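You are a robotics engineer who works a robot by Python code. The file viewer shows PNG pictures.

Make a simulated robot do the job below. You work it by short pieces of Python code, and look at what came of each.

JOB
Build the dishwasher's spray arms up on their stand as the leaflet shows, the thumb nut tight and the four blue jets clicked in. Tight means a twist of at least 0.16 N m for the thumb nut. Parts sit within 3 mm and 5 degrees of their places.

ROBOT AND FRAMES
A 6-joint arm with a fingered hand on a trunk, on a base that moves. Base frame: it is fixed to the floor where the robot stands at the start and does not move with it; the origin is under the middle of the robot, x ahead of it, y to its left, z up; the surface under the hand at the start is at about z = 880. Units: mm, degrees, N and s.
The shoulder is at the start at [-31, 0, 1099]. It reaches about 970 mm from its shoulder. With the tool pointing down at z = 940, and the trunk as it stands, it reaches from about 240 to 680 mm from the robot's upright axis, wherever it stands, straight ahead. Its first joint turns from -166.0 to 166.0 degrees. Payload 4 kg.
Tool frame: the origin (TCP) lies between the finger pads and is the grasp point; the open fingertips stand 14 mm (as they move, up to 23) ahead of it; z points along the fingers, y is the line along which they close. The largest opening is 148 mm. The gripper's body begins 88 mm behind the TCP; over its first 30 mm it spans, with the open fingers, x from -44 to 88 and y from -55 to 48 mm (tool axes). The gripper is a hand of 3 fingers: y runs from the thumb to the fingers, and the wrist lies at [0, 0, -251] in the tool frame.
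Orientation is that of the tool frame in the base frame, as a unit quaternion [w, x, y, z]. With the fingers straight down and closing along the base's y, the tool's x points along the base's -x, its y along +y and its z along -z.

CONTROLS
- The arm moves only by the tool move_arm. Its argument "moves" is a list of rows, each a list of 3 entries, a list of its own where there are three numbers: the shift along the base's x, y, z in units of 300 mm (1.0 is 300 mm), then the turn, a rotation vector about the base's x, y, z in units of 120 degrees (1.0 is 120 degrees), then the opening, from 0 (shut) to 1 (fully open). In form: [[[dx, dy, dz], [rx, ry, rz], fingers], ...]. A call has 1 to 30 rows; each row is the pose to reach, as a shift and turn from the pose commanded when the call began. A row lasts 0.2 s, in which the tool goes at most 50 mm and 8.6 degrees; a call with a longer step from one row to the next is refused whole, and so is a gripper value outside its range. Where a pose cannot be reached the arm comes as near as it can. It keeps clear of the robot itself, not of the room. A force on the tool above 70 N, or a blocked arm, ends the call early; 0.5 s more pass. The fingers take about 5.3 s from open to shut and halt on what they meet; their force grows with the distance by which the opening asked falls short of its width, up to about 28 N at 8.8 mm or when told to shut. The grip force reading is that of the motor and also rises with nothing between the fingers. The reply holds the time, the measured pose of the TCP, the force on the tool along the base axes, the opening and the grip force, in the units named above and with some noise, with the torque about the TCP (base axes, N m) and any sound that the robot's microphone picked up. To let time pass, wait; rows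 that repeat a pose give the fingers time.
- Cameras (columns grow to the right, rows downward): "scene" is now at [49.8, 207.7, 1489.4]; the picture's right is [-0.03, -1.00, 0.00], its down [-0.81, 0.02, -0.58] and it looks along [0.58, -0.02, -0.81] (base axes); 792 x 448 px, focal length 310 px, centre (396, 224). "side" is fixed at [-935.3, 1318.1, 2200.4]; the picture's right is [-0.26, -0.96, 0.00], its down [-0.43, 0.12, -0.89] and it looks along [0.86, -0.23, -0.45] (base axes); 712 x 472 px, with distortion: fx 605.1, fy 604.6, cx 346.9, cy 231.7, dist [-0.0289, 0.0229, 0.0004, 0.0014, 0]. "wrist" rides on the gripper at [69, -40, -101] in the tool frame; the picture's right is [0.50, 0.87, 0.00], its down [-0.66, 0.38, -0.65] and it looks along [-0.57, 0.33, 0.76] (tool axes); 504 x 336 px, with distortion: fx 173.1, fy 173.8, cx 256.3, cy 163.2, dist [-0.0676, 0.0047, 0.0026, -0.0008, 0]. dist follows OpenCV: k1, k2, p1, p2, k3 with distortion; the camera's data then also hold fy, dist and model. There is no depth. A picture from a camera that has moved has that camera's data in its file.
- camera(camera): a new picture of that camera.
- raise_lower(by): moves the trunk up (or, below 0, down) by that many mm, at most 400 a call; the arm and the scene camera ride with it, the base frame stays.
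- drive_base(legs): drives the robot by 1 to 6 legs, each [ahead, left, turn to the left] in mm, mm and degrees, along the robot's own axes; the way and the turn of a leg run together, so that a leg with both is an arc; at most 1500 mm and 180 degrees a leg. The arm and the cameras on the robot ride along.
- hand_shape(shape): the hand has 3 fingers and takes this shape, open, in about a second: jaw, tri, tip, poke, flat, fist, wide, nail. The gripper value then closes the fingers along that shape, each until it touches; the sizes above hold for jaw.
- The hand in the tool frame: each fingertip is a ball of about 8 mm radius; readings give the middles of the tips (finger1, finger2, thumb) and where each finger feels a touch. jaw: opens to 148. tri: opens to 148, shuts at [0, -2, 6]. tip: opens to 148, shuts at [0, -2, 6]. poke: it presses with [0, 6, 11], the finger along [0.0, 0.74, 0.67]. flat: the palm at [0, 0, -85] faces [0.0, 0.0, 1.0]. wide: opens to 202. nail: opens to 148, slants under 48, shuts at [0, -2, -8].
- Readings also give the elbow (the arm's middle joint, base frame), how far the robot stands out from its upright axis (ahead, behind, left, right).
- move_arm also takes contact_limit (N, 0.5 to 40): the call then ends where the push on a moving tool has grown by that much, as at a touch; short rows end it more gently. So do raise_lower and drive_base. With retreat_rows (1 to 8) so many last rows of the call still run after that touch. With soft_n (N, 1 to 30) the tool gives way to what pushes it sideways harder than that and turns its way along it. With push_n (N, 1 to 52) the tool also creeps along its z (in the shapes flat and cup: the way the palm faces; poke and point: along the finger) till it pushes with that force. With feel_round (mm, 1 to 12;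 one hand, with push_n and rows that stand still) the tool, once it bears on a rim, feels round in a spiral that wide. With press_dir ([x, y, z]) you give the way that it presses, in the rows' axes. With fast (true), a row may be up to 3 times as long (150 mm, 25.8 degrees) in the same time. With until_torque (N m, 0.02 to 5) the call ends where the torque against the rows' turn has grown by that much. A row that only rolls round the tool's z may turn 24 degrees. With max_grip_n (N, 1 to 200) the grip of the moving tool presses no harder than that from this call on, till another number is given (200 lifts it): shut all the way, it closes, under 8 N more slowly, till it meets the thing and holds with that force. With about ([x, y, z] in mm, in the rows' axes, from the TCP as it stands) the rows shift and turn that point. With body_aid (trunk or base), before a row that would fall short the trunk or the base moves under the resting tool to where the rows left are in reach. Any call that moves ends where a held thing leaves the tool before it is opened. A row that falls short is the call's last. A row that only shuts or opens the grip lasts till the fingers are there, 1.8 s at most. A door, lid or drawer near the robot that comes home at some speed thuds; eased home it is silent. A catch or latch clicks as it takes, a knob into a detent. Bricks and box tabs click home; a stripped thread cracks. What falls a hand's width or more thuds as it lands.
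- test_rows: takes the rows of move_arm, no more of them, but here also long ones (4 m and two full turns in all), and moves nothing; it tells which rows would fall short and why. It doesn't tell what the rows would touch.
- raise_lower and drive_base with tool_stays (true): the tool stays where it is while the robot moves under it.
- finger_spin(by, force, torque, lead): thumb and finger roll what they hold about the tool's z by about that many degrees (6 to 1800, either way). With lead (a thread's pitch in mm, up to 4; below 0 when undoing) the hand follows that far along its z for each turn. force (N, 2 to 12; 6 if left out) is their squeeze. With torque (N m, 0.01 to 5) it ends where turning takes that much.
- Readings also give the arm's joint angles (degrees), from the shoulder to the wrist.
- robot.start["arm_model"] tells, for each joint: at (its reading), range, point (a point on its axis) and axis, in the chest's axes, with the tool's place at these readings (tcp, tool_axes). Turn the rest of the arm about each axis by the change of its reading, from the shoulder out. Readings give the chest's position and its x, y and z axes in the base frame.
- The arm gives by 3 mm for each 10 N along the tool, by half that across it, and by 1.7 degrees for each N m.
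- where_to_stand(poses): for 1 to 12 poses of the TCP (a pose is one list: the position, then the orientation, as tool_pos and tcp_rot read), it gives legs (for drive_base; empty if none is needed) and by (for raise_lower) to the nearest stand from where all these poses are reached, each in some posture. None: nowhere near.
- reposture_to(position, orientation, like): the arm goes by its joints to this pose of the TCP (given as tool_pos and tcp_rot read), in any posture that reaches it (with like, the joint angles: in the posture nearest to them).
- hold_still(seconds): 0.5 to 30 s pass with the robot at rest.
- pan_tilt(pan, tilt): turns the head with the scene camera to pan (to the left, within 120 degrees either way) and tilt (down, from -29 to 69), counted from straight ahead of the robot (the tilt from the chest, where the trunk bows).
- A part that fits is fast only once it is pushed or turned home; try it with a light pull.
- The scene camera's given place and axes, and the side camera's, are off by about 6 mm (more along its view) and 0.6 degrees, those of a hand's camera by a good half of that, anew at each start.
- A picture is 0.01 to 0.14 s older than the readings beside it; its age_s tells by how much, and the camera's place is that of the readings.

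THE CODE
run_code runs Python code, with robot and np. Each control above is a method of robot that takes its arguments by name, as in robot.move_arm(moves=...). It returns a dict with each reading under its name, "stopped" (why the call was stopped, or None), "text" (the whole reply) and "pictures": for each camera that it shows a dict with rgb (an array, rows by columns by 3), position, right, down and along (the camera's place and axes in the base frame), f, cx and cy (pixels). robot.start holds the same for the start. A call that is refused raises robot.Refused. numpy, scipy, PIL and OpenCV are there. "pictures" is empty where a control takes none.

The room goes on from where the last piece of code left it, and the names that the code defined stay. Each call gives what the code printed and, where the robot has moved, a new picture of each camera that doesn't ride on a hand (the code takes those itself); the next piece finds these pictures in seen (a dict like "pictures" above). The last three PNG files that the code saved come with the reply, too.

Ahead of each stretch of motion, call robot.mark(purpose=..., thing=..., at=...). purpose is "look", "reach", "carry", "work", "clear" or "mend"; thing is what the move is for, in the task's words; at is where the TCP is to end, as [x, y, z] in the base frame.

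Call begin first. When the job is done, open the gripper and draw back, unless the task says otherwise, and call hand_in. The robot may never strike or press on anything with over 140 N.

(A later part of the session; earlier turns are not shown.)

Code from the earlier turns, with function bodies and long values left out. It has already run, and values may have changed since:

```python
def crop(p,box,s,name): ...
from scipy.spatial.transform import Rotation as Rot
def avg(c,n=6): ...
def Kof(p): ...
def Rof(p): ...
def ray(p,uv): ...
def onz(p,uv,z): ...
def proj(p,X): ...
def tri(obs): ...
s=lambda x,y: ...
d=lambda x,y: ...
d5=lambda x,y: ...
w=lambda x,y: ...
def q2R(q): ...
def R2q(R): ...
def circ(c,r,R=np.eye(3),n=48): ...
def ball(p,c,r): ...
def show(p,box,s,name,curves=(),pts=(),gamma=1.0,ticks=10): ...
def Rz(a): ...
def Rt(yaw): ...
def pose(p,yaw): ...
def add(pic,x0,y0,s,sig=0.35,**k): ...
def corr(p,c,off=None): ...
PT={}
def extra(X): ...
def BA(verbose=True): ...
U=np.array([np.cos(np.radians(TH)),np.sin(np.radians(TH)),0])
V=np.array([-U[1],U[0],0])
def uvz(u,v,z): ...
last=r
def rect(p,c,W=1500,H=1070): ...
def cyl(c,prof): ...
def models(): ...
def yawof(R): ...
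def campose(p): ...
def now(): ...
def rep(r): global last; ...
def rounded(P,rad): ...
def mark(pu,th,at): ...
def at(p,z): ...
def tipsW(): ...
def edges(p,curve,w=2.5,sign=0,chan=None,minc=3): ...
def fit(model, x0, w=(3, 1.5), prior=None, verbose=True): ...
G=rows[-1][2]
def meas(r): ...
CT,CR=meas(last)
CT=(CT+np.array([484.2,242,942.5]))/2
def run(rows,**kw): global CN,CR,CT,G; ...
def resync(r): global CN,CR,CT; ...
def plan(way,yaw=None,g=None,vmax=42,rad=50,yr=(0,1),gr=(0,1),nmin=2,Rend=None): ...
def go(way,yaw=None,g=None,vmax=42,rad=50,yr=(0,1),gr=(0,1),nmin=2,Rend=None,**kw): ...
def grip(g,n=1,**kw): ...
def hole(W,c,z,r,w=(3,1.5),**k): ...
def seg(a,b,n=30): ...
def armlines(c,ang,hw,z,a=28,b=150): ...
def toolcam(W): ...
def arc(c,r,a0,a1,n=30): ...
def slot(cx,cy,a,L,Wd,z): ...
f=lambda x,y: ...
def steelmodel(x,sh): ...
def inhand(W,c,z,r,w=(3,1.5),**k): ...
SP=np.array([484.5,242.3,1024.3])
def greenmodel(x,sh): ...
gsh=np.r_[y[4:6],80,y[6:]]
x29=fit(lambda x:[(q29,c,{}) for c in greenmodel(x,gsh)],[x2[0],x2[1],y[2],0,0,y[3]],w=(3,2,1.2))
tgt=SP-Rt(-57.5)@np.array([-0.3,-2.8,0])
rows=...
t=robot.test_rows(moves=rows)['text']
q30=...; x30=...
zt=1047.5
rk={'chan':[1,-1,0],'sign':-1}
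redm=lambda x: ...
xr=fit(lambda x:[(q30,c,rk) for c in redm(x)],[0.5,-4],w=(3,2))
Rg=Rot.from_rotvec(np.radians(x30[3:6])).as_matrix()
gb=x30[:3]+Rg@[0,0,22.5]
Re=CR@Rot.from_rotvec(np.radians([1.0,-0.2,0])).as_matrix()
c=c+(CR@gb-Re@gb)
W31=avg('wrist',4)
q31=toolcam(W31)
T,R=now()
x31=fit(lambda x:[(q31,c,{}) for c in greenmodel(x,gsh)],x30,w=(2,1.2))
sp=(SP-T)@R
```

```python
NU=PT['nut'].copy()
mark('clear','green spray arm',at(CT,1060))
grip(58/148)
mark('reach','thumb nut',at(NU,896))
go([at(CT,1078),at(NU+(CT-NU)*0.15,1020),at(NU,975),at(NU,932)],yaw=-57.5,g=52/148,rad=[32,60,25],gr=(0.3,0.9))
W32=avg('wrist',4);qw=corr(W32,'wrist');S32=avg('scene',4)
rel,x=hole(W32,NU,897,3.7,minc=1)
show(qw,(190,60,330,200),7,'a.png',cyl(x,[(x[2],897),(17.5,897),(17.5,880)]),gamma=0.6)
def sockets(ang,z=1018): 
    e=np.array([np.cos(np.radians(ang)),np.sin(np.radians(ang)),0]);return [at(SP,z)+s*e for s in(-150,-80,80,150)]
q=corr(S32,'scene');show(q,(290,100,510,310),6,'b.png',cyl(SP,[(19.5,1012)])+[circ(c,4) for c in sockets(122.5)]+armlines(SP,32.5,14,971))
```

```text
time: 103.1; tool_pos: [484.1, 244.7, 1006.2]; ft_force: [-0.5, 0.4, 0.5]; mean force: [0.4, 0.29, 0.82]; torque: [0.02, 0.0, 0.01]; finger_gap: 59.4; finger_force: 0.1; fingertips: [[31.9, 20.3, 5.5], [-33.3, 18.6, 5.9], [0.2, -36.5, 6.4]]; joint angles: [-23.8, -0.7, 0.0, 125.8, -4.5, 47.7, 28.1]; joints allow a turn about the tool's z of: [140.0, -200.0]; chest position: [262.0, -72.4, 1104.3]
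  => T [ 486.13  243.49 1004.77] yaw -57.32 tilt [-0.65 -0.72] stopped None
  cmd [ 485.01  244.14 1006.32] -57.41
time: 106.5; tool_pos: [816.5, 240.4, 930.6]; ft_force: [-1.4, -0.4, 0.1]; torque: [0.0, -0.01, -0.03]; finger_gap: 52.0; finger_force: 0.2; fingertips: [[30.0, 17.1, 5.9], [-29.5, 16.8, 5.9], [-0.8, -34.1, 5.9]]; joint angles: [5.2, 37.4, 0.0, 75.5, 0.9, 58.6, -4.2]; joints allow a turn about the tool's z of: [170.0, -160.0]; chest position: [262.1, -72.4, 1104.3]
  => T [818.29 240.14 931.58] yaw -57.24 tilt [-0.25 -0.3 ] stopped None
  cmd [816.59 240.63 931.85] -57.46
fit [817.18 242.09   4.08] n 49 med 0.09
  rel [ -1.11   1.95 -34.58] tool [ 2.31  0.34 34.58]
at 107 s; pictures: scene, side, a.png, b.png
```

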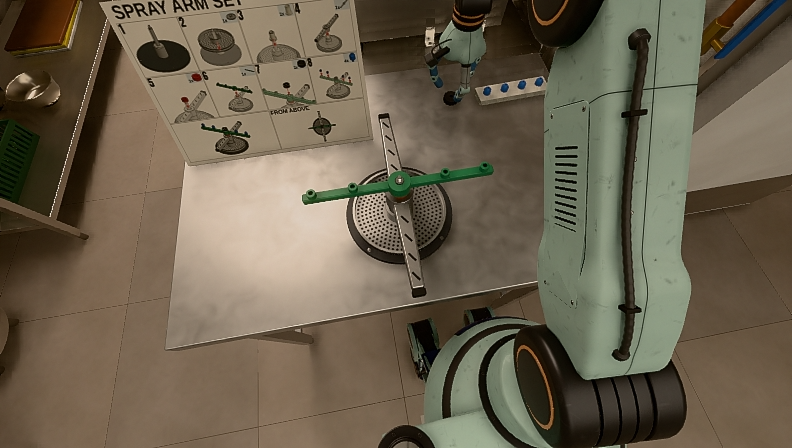

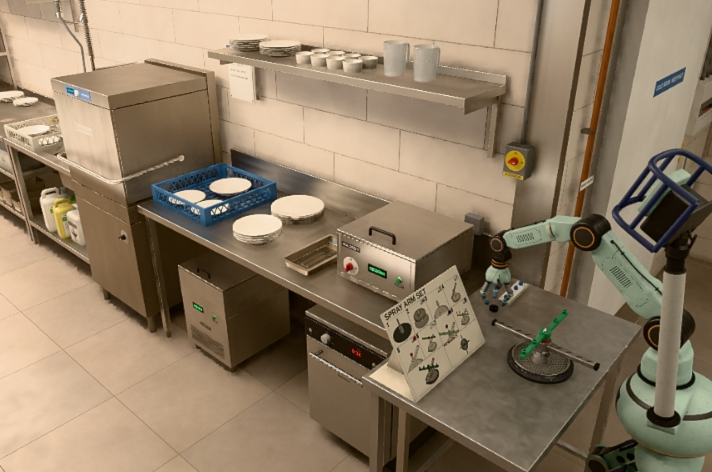

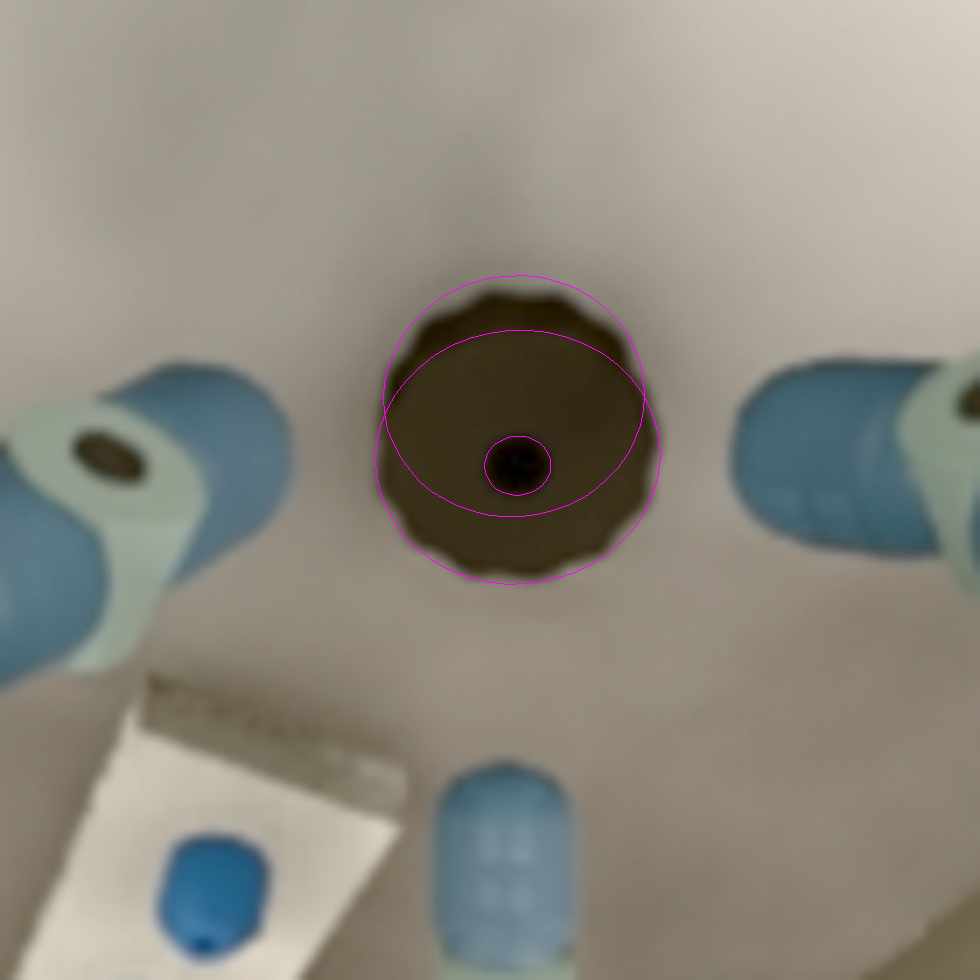

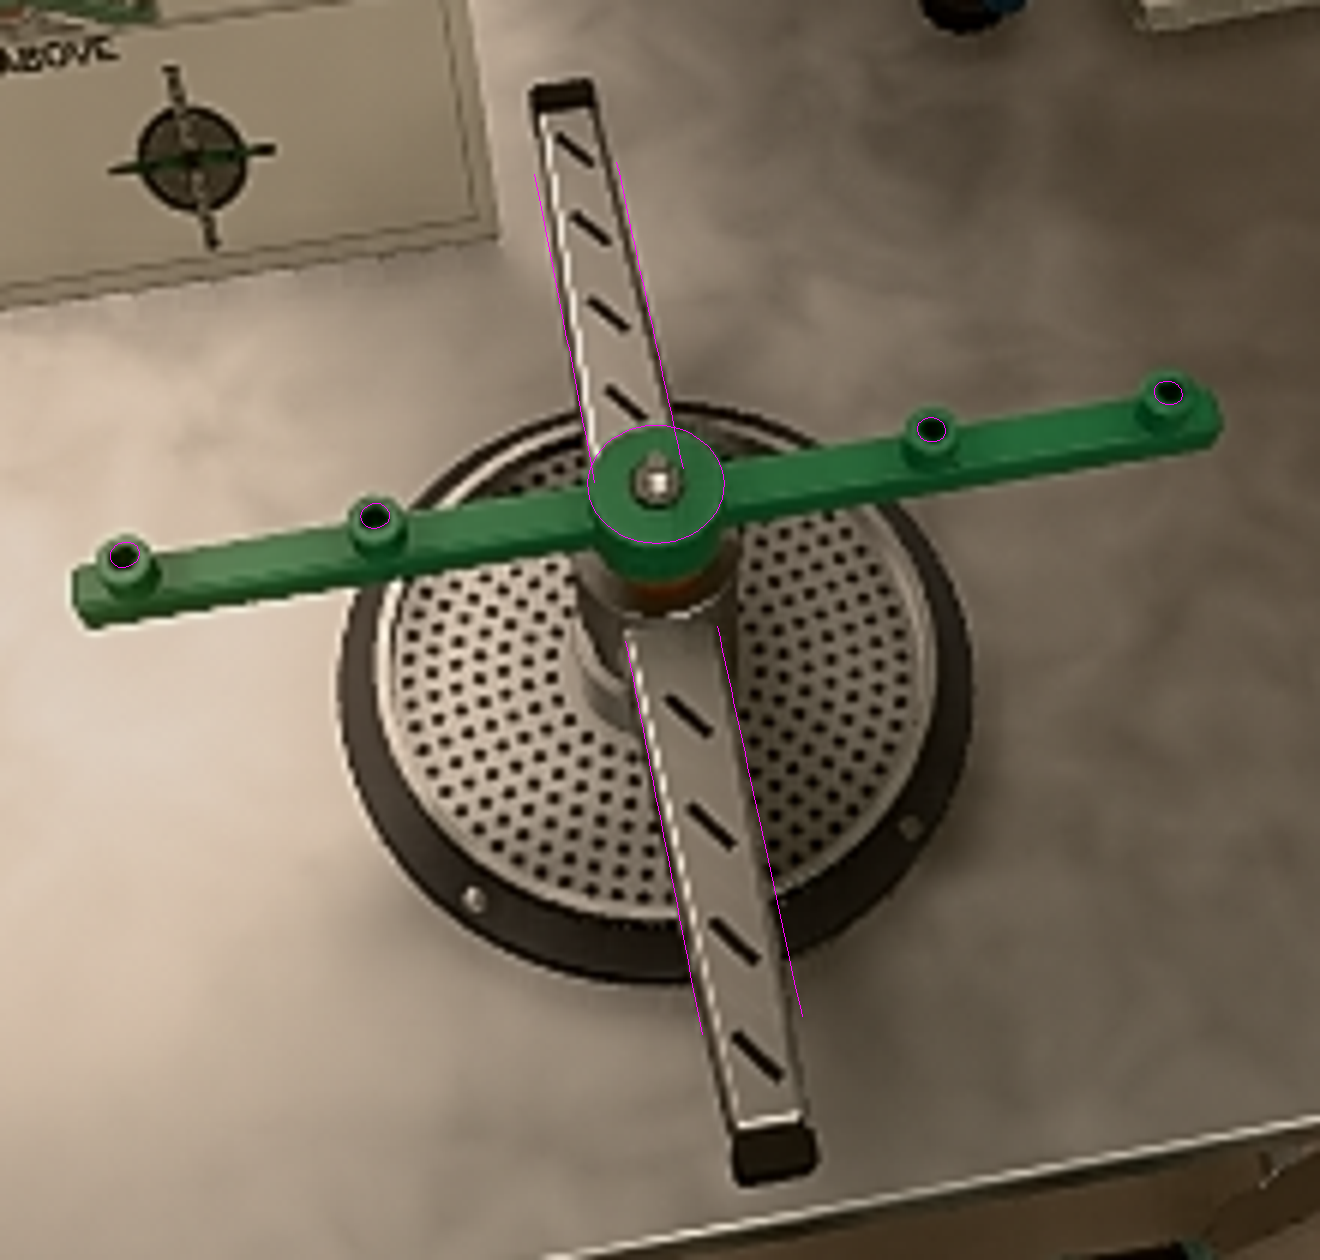

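```python
go([at(CT+rel,897.3)],yaw=-57.5,vmax=14,g=48/148)
W33=avg('wrist',3);x=inhand(W33,(0,0),0,4,minc=1)
if np.linalg.norm(x[:2])<3 and np.linalg.norm(last['ft_force'])<4:
    grip(0.1,max_grip_n=12)
W34=avg('wrist',4);x2=inhand(W34,x,0,4,minc=1)
show(toolcam(W33),(200,90,320,200),8,'a.png',cyl(x,[(x[2],0),(17,0),(17,12)]),gamma=0.6)
show(toolcam(W34),(200,90,320,200),8,'b.png',cyl(x2,[(x2[2],0),(17,0),(17,12)]),gamma=0.6)
```

```text
time: 107.7; tool_pos: [815.4, 243.0, 897.2]; ft_force: [0.7, -0.1, 0.5]; torque: [0.03, 0.0, 0.0]; finger_gap: 47.1; finger_force: 0.1; fingertips: [[28.1, 16.0, 5.9], [-27.8, 15.0, 6.0], [-0.4, -32.2, 5.4]]; joint angles: [4.9, 39.8, 0.0, 76.8, 0.9, 54.9, -3.9]; joints allow a turn about the tool's z of: [170.0, -160.0]; chest position: [262.1, -72.4, 1104.3]
  => T [814.9  242.66 897.74] yaw -57.32 tilt [-0.28 -0.29] stopped None
  cmd [815.43 242.62 897.33] -57.47
fit [-0.1   0.14  4.09] n 49 med 0.11
time: 108.8; tool_pos: [815.1, 244.0, 897.2]; ft_force: [0.9, -0.3, -0.2]; mean force: [0.1, -0.04, 0.25]; torque: [-0.01, 0.01, 0.02]; finger_gap: 31.1; finger_force: 11.7; fingertips: [[19.9, 11.4, 6.3], [-20.5, 10.7, 5.7], [-0.2, -22.3, 5.0]]; touch: [[14.9, 8.3, 6.4], [-15.3, 9.0, 6.8], [0.0, -16.7, 5.1]]; joint angles: [4.9, 39.9, 0.0, 76.9, 0.9, 54.7, -3.9]; joints allow a turn about the tool's z of: [170.0, -160.0]; chest position: [262.1, -72.4, 1104.3]
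  => T [815.49 241.94 897.51] yaw -57.23 tilt [-0.25 -0.19] stopped None
  cmd [815.4  242.68 897.33] -57.44
fit [-0.07 -0.04  4.12] n 49 med 0.1
at 109 s; pictures: scene, side, a.png, b.png
```

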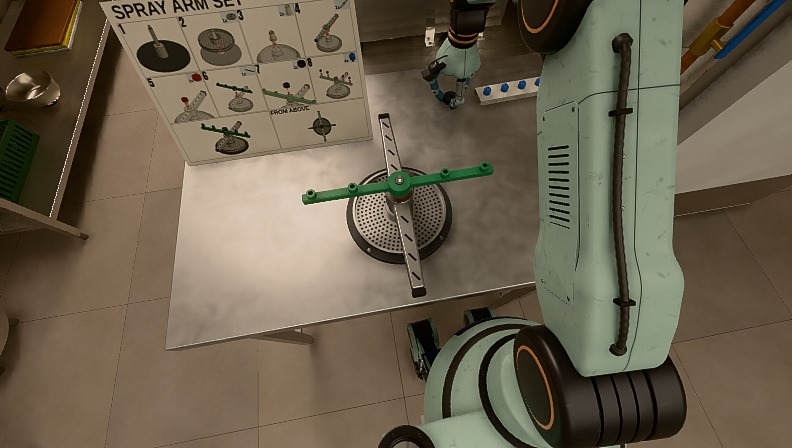

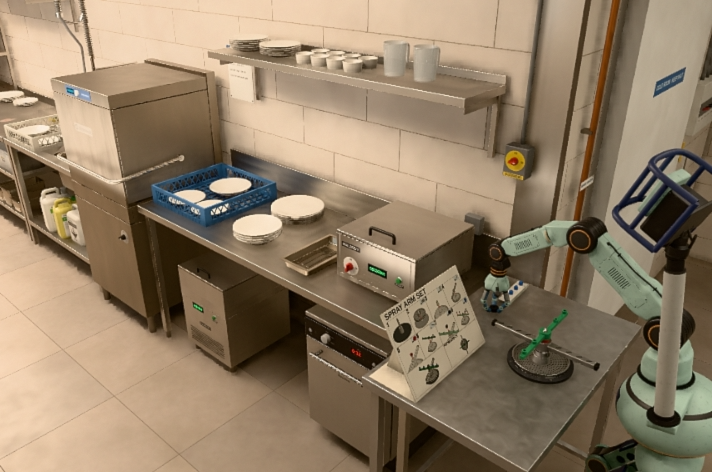

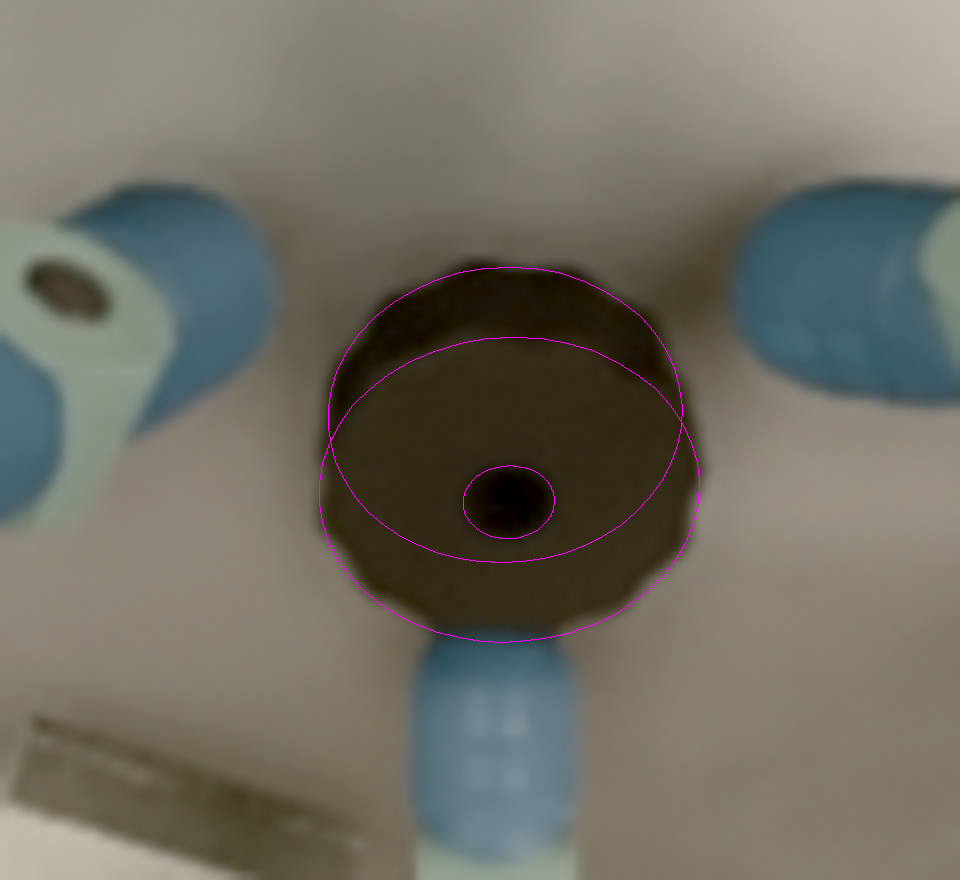

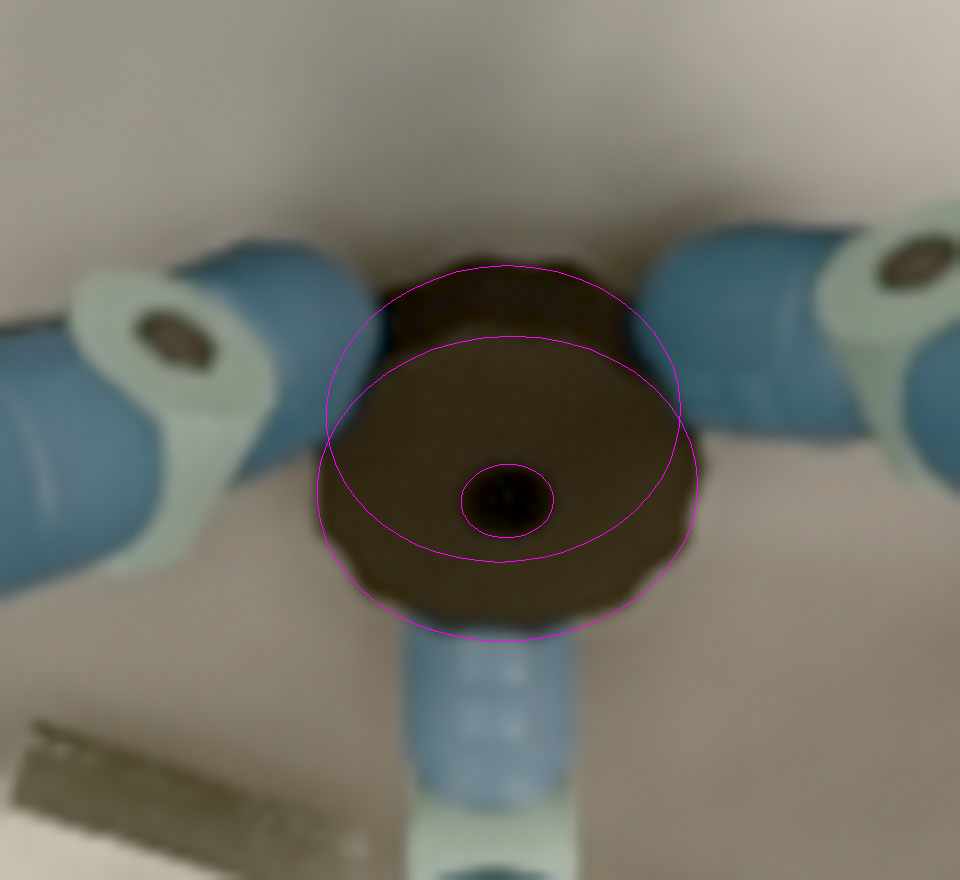

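```python
tgt=SP+[-1,0,0]
mark('carry','thumb nut',at(tgt,1039))
go([at(CT,965),at(tgt+(CT-tgt)*0.55,1076),at(tgt,1076),at(tgt,1049)],yaw=-57.5,rad=[45,70,24],vmax=36)
W35=avg('wrist',4);T,R=now();q35=toolcam(W35);xn=inhand(W35,x2,0,4,minc=1,w=(2,1.2))
def greenmodel2(x,sh=gsh):
    Rm=Rot.from_rotvec(np.radians(x[3:6])).as_matrix()
    cs=[circ([sh[2],0,sh[3]],sh[4],n=20),circ([-sh[2],0,sh[3]],sh[4],n=20),circ([-sh[5],0,sh[3]],sh[4],n=20)]
    return [c@Rm.T+x[:3] for c in cs]
g0=(at(SP,1012)-T)@R;print(g0)
xg=fit(lambda x:[(q35,c,{}) for c in greenmodel2(x)],np.r_[g0,0,0,0],w=(3,2,1.2),prior=[9,9,9,.1,1,3])
show(q35,(170,0,400,250),5,'a.png',greenmodel2(xg)+[circ(xg[:3],19.6),circ(xg[:3]+[0,0,22],19.6)],gamma=0.8)
```

```text
time: 112.7; tool_pos: [484.2, 242.1, 1049.0]; ft_force: [0.2, 0.2, -0.6]; torque: [0.0, -0.01, -0.02]; finger_gap: 30.7; finger_force: 12.0; fingertips: [[19.9, 11.4, 6.3], [-20.0, 11.0, 5.1], [-0.2, -22.3, 5.0]]; touch: [[14.7, 9.6, 5.7], [-14.8, 8.9, 5.5], [0.1, -17.2, 5.2]]; joint angles: [-24.5, -5.2, 0.0, 123.0, -4.5, 54.4, 28.4]; joints allow a turn about the tool's z of: [140.0, -200.0]; chest position: [262.1, -72.3, 1104.3]
  => T [ 484.72  242.42 1049.26] yaw -57.43 tilt [ 0.   -0.23] stopped None
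  cmd [ 483.66  242.29 1049.02] -57.48
fit [ 0.22 -0.22  4.13] n 49 med 0.09
[ 0.15 -0.18 37.26]
fit [ 0.41 -1.37 37.05  0.   -0.13 -0.  ] n 69 med 0.13
at 113 s; pictures: scene, side, a.png
```

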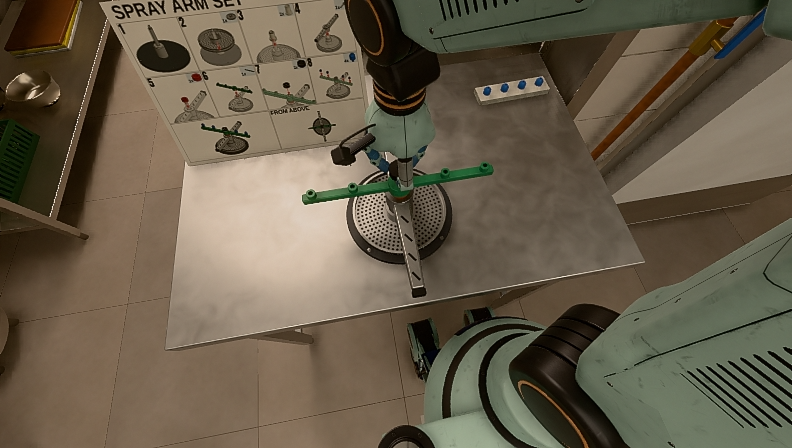

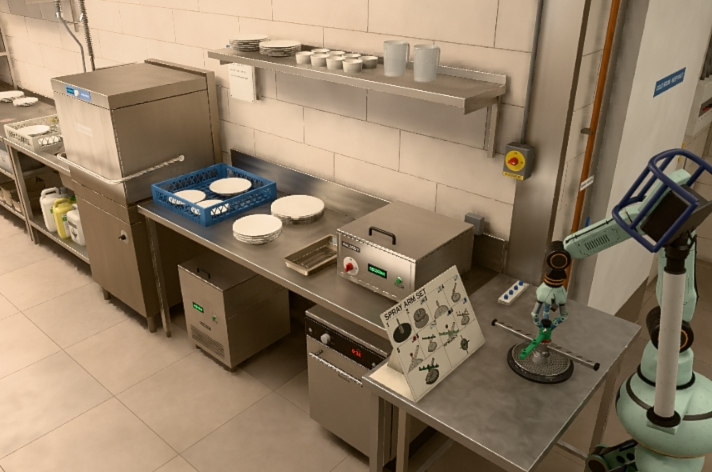

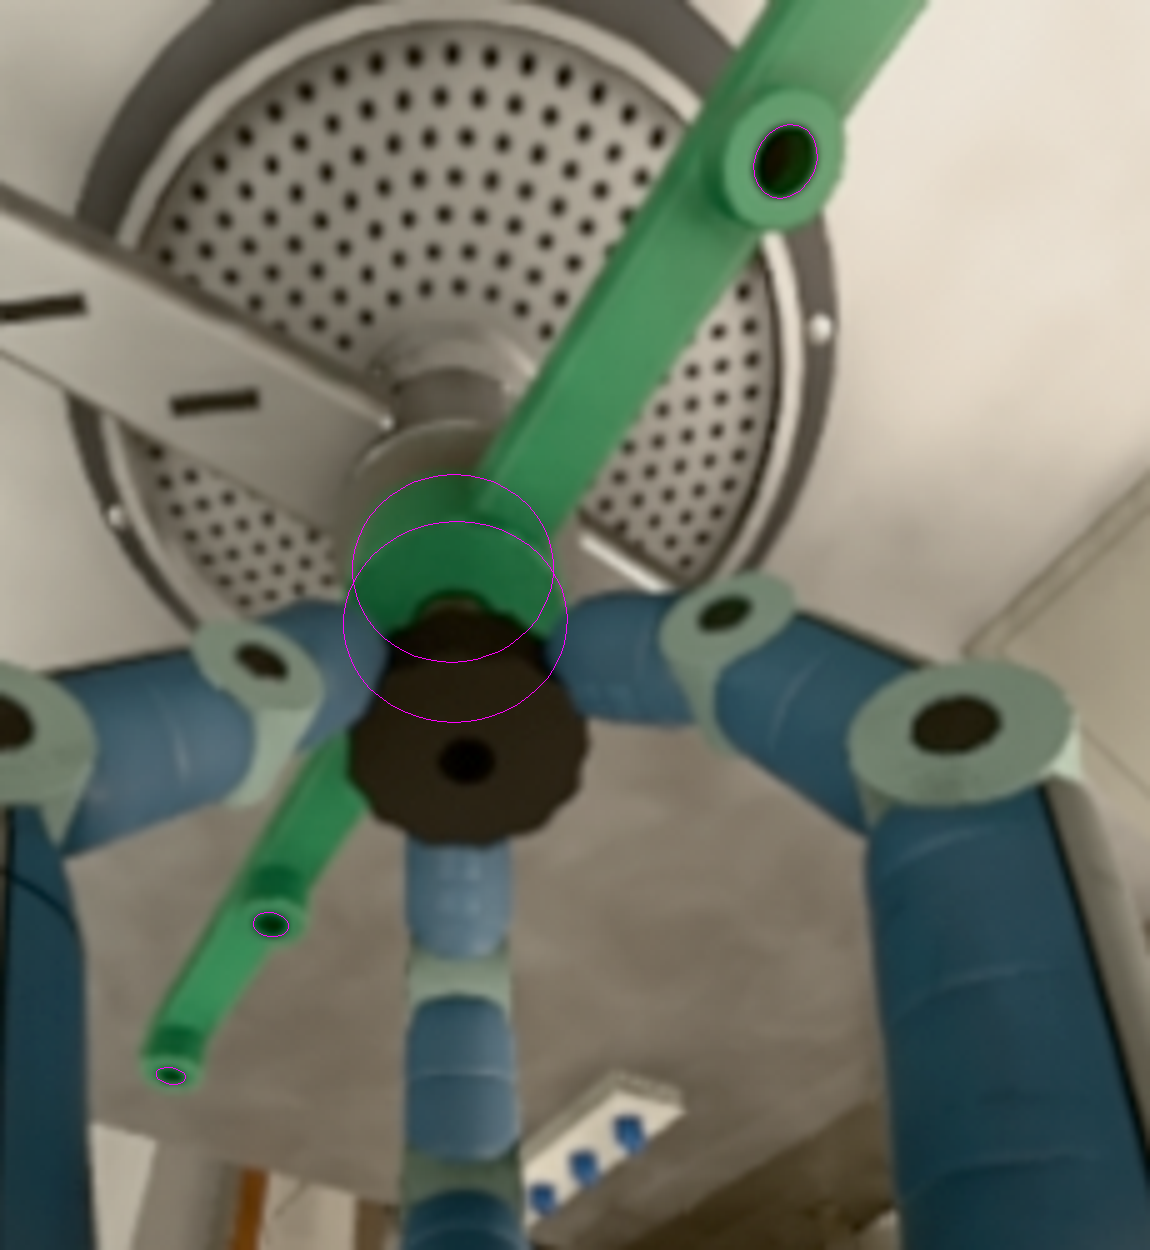

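```python
def nutstate(name=None,n=4):
    global xg,xn
    W=avg('wrist',n);q=toolcam(W);T,R=campose(W)
    g0=(at(SP,1012)-T)@R
    xg=fit(lambda x:[(q,c,{}) for c in greenmodel2(x)],np.r_[g0,0,0,yawof(R)+57.5],w=(4,2,1.2),prior=[9,9,9,.1,1,9])
    xn=inhand(W,xn,0,4,minc=1,w=(3,1.5))
    if name: show(q,(170,0,400,250),4,name,greenmodel2(xg)+[circ(xg[:3],19.6),circ([xn[0],xn[1],0],xn[2])],gamma=0.7)
    return W
c=CT+CR@np.array([0.3,-1.1,0])
go([at(c,1045),at(c,1030)],vmax=2,rad=2,contact_limit=4)
W36=nutstate('a.png')
```

```text
time: 115.5; tool_pos: [482.2, 242.4, 1035.9]; ft_force: [0.1, -0.8, 1.7]; torque: [0.01, 0.0, 0.01]; finger_gap: 30.6; finger_force: 11.7; fingertips: [[19.9, 11.4, 6.3], [-20.0, 11.0, 5.1], [-0.2, -22.3, 5.0]]; touch: [[15.5, 9.5, 6.1], [-14.6, 10.1, 4.9], [-0.1, -16.5, 5.1]]; joint angles: [-24.4, -4.4, 0.0, 124.3, -4.6, 52.2, 28.4]; joints allow a turn about the tool's z of: [140.0, -200.0]; chest position: [262.1, -72.4, 1104.3]; stopped in row 11: the force on the tool changed by as much as was asked; the commanded pose now lies on the row's line, as far along as the tool got
  => T [ 483.13  241.46 1036.89] yaw -57.31 tilt [-0.15 -0.12] stopped stopped in row 11: the force on the tool changed by as much as was asked; the commanded pose now lies on the row's line, as far along as the tool got
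  cmd [ 482.66  241.93 1036.4 ] -57.35
fit [ 0.42 -0.03 24.24  0.   -0.06 -0.01] n 69 med 0.19
fit [-0.09  0.21  4.08] n 49 med 0.02
at 115 s; pictures: scene, side, a.png
```

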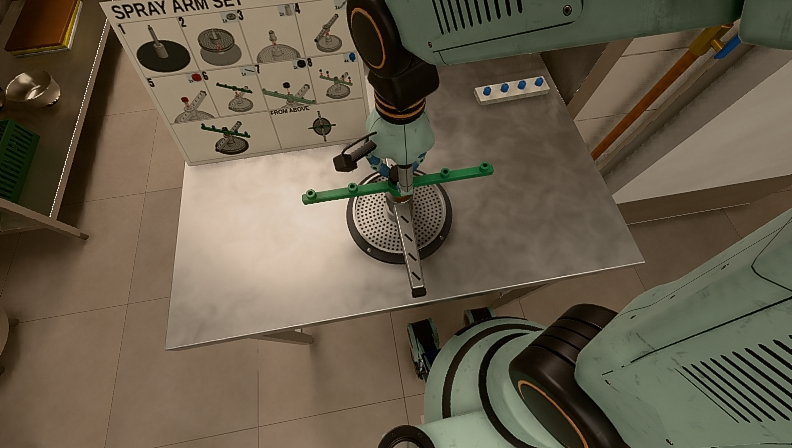

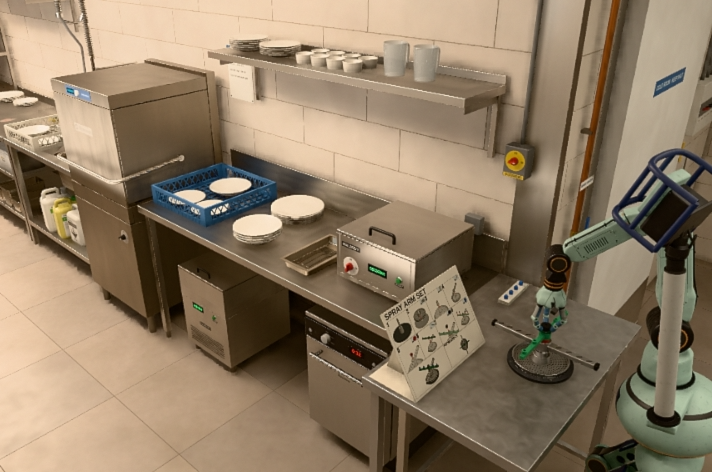

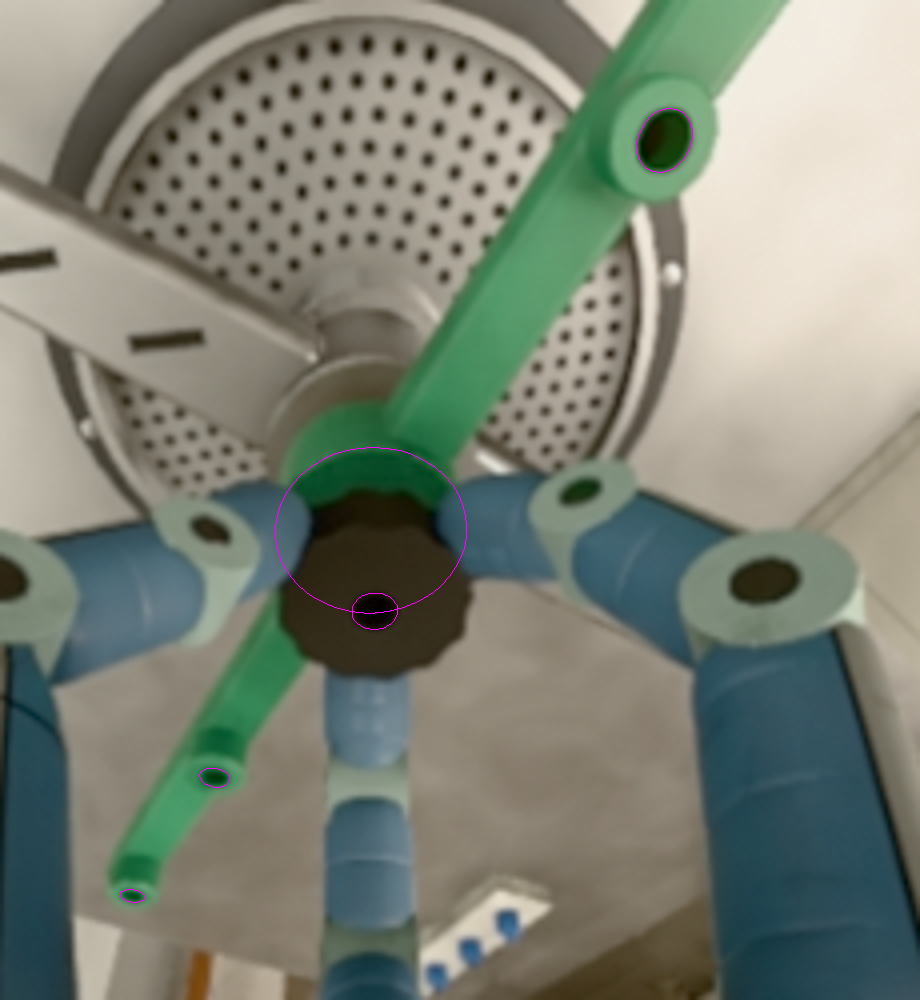

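```python
mark('work','thumb nut',at(CT,1030))
r=resync(robot.finger_spin(by=720,force=8,torque=0.22,lead=1.25))
W37=nutstate('a.png')
```

```text
time: 155.3; tool_pos: [483.2, 242.9, 1032.5]; ft_force: [-0.6, 0.5, -1.1]; mean force: [0.03, 0.03, -0.19]; torque: [-0.04, 0.0, -0.02]; finger_gap: 42.5; finger_force: 0.1; fingertips: [[24.9, 14.3, 6.7], [-25.0, 16.2, 5.8], [-0.5, -28.4, 6.1]]; joint angles: [-24.4, -4.0, 0.0, 124.6, -4.6, 51.6, 29.6]; chest position: [262.1, -72.4, 1104.3]; fingers rolled: 720.0; strokes: 6
  => T [ 484.3   241.99 1033.1 ] yaw -58.45 tilt [-0.03 -0.04] stopped None
fit [ 0.33 -0.74 20.75  0.    0.   -1.1 ] n 69 med 0.1
fit [-0.73  0.01  4.19] n 49 med 0.07
at 155 s; pictures: scene, side, a.png
```

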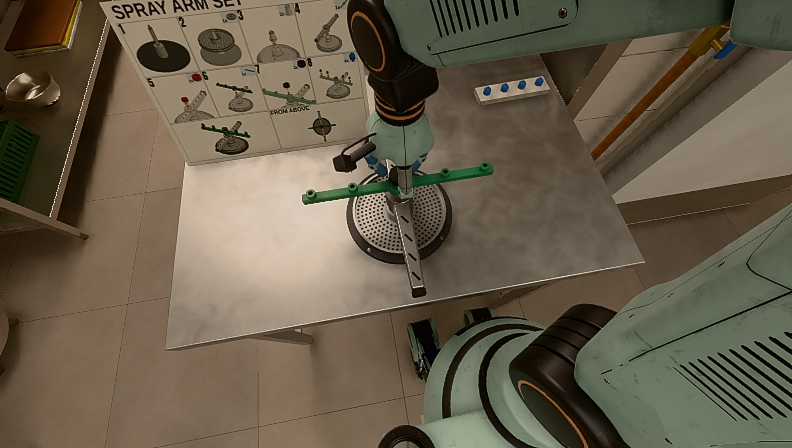

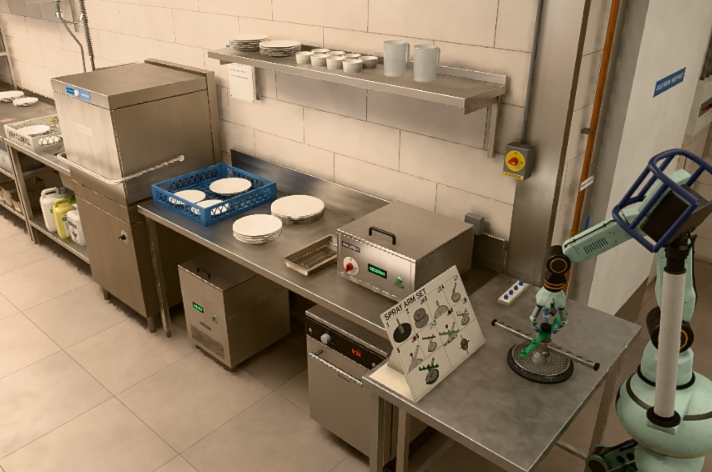

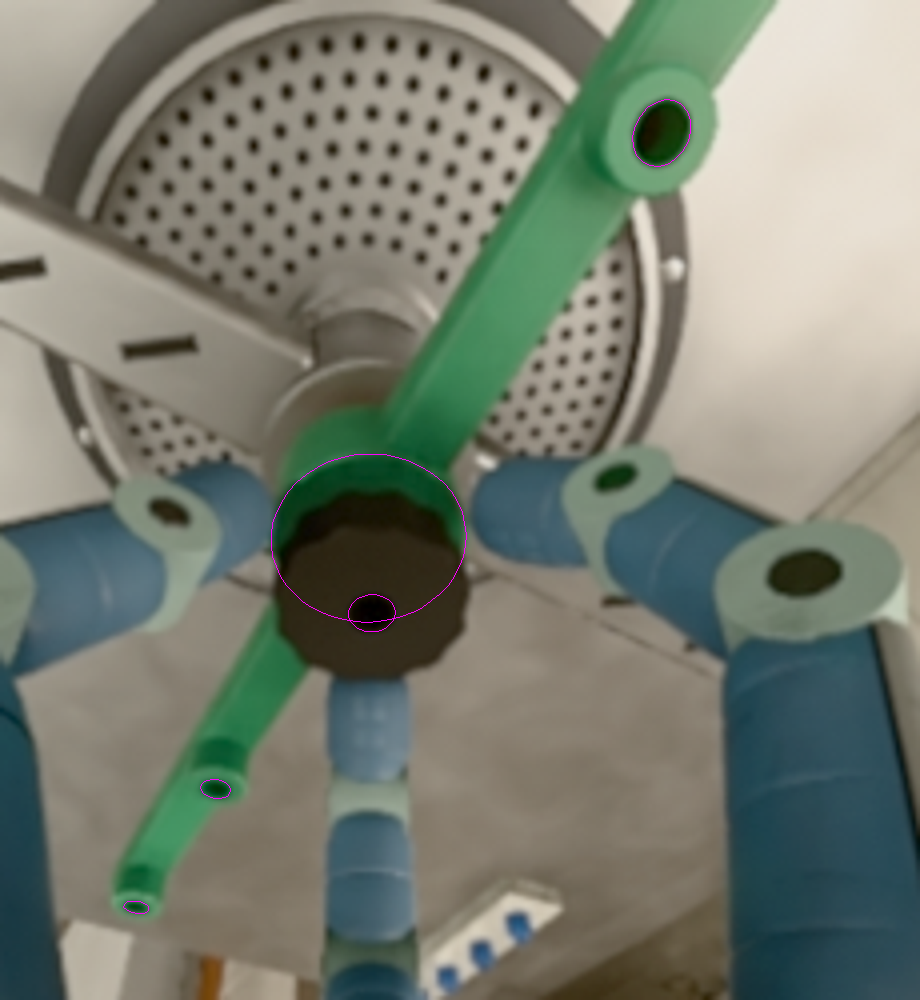

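```python
r=resync(robot.finger_spin(by=1800,force=8,torque=0.22,lead=0.9))
W38=nutstate('a.png')
```

```text
time: 203.1; tool_pos: [485.3, 242.2, 1029.6]; ft_force: [0.2, -0.1, -0.6]; mean force: [-0.32, 0.27, 0.05]; torque: [0.01, 0.01, 0.02]; finger_gap: 43.5; finger_force: 0.2; fingertips: [[25.5, 14.9, 5.3], [-26.3, 15.0, 5.3], [-0.4, -29.9, 6.6]]; joint angles: [-24.1, -3.3, 0.0, 124.5, -4.5, 51.4, 25.6]; chest position: [262.1, -72.4, 1104.3]; fingers rolled: 753.0; strokes: 7; stopped: the twist at the wrist rose to the torque asked for
  => T [ 484.56  241.95 1029.92] yaw -54.69 tilt [-0.36 -0.47] stopped the twist at the wrist rose to the torque asked for
fit [ 1.23 -1.34 16.85  0.    0.01  2.52] n 69 med 0.2
fit [-0.9  -0.19  4.17] n 49 med 0.03
at 203 s; pictures: scene, side, a.png
```

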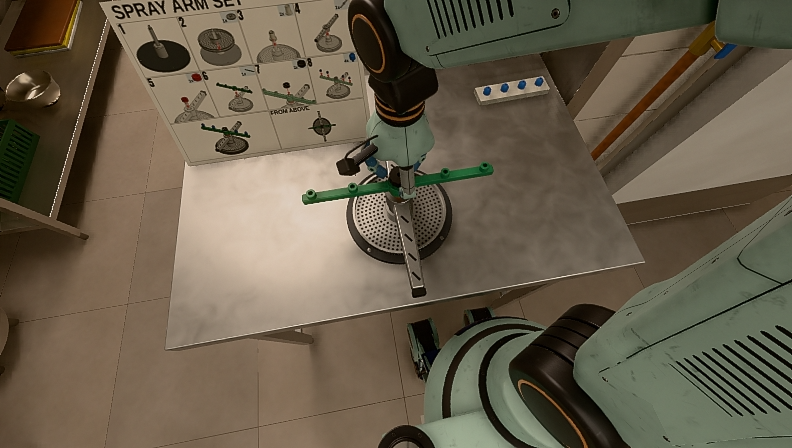

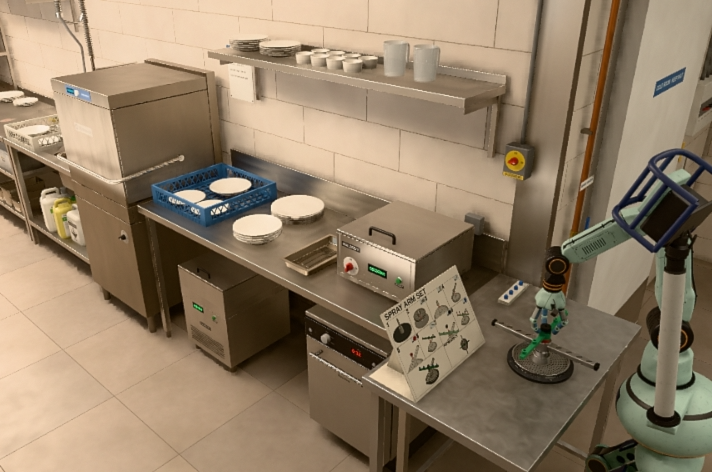

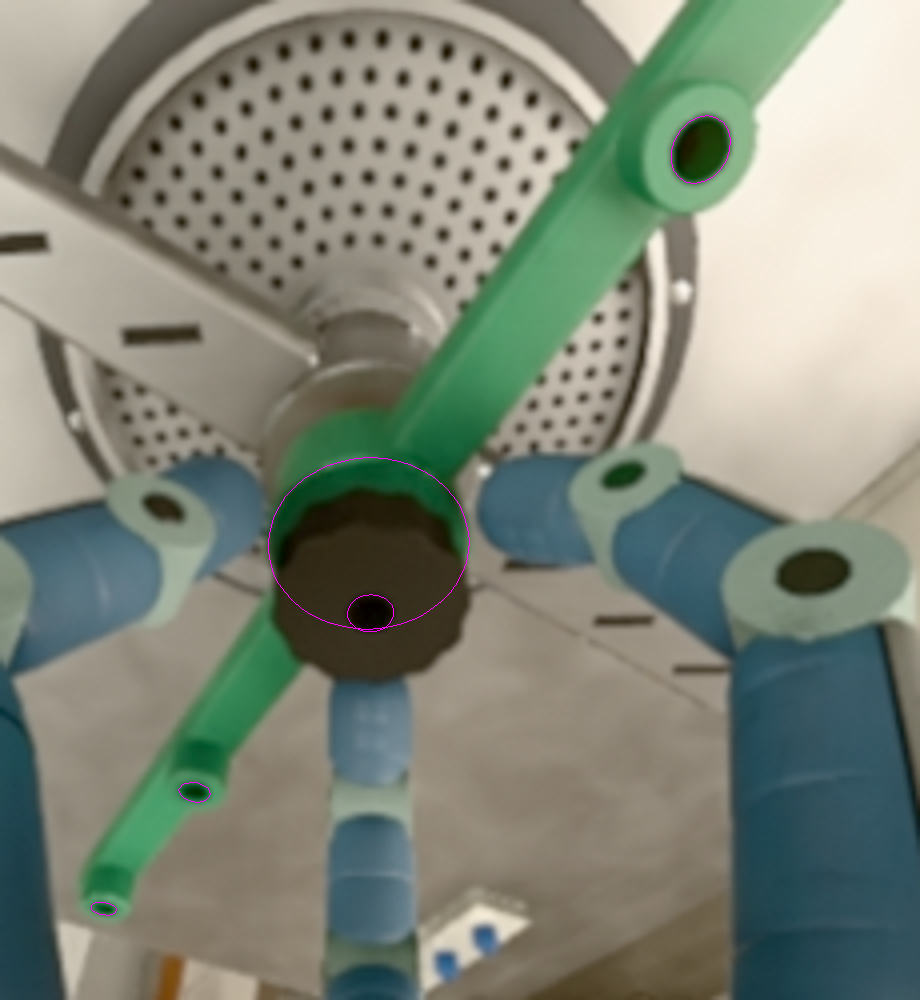

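```python
c=CT+CR@np.array([0.8,-0.9,-2.0])
run([[list((c-CT)/300),[0,0,0],G],[list((c-CT)/300),[0,0,0],0.1]],max_grip_n=18)
W39=nutstate('a.png')
run([[[0,0,0],[0,0,-1.2*i/120],G] for i in range(1,31)],until_torque=0.22)
W40=nutstate('b.png')
```

```text
time: 204.4; tool_pos: [483.2, 242.0, 1030.2]; ft_force: [-1.3, 0.4, -2.7]; torque: [-0.02, -0.02, -0.02]; finger_gap: 28.0; finger_force: 17.8; fingertips: [[20.6, 11.1, 5.5], [-20.1, 10.5, 5.7], [0.1, -21.2, 5.8]]; touch: [[15.3, 9.9, 5.5], [-14.4, 9.9, 6.2], [-0.7, -16.3, 6.9]]; joint angles: [-24.3, -3.6, 0.0, 124.7, -4.5, 51.4, 25.8]; joints allow a turn about the tool's z of: [140.0, -190.0]; chest position: [262.2, -72.2, 1104.3]
  => T [ 483.35  242.23 1030.69] yaw -54.76 tilt [-0.29 -0.43] stopped None
  cmd [ 483.61  242.14 1031.51] -54.70
fit [ 0.77  0.03 17.51  0.   -0.    2.56] n 69 med 0.12
fit [-1.08  1.06  4.18] n 49 med 0.03
time: 206.6; tool_pos: [483.3, 241.5, 1029.8]; ft_force: [-0.3, -1.1, -0.9]; torque: [0.02, 0.0, 0.23]; finger_gap: 28.1; finger_force: 17.7; fingertips: [[20.7, 9.9, 6.1], [-18.0, 12.7, 4.9], [0.1, -21.2, 5.8]]; touch: [[16.1, 9.2, 5.9], [-14.7, 11.1, 5.5], [-0.2, -16.6, 5.6]]; joint angles: [-24.2, -3.6, 0.0, 124.7, -4.5, 51.3, 31.7]; joints allow a turn about the tool's z of: [140.0, -200.0]; chest position: [262.1, -72.5, 1104.3]; stopped in row 7: the torque grew by the amount asked; the commanded pose is now the measured one
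  => T [ 484.17  241.34 1029.17] yaw -60.78 tilt [-0.43 -0.4 ] stopped stopped in row 7: the torque grew by the amount asked; the commanded pose is now the measured one
  cmd [ 483.74  241.42 1029.49] -60.80
fit [ 1.25  0.06 17.01  0.    0.03 -3.52] n 69 med 0.1
fit [-0.67  1.23  4.21] n 49 med 0.09
at 207 s; pictures: scene, side, a.png, b.png
```

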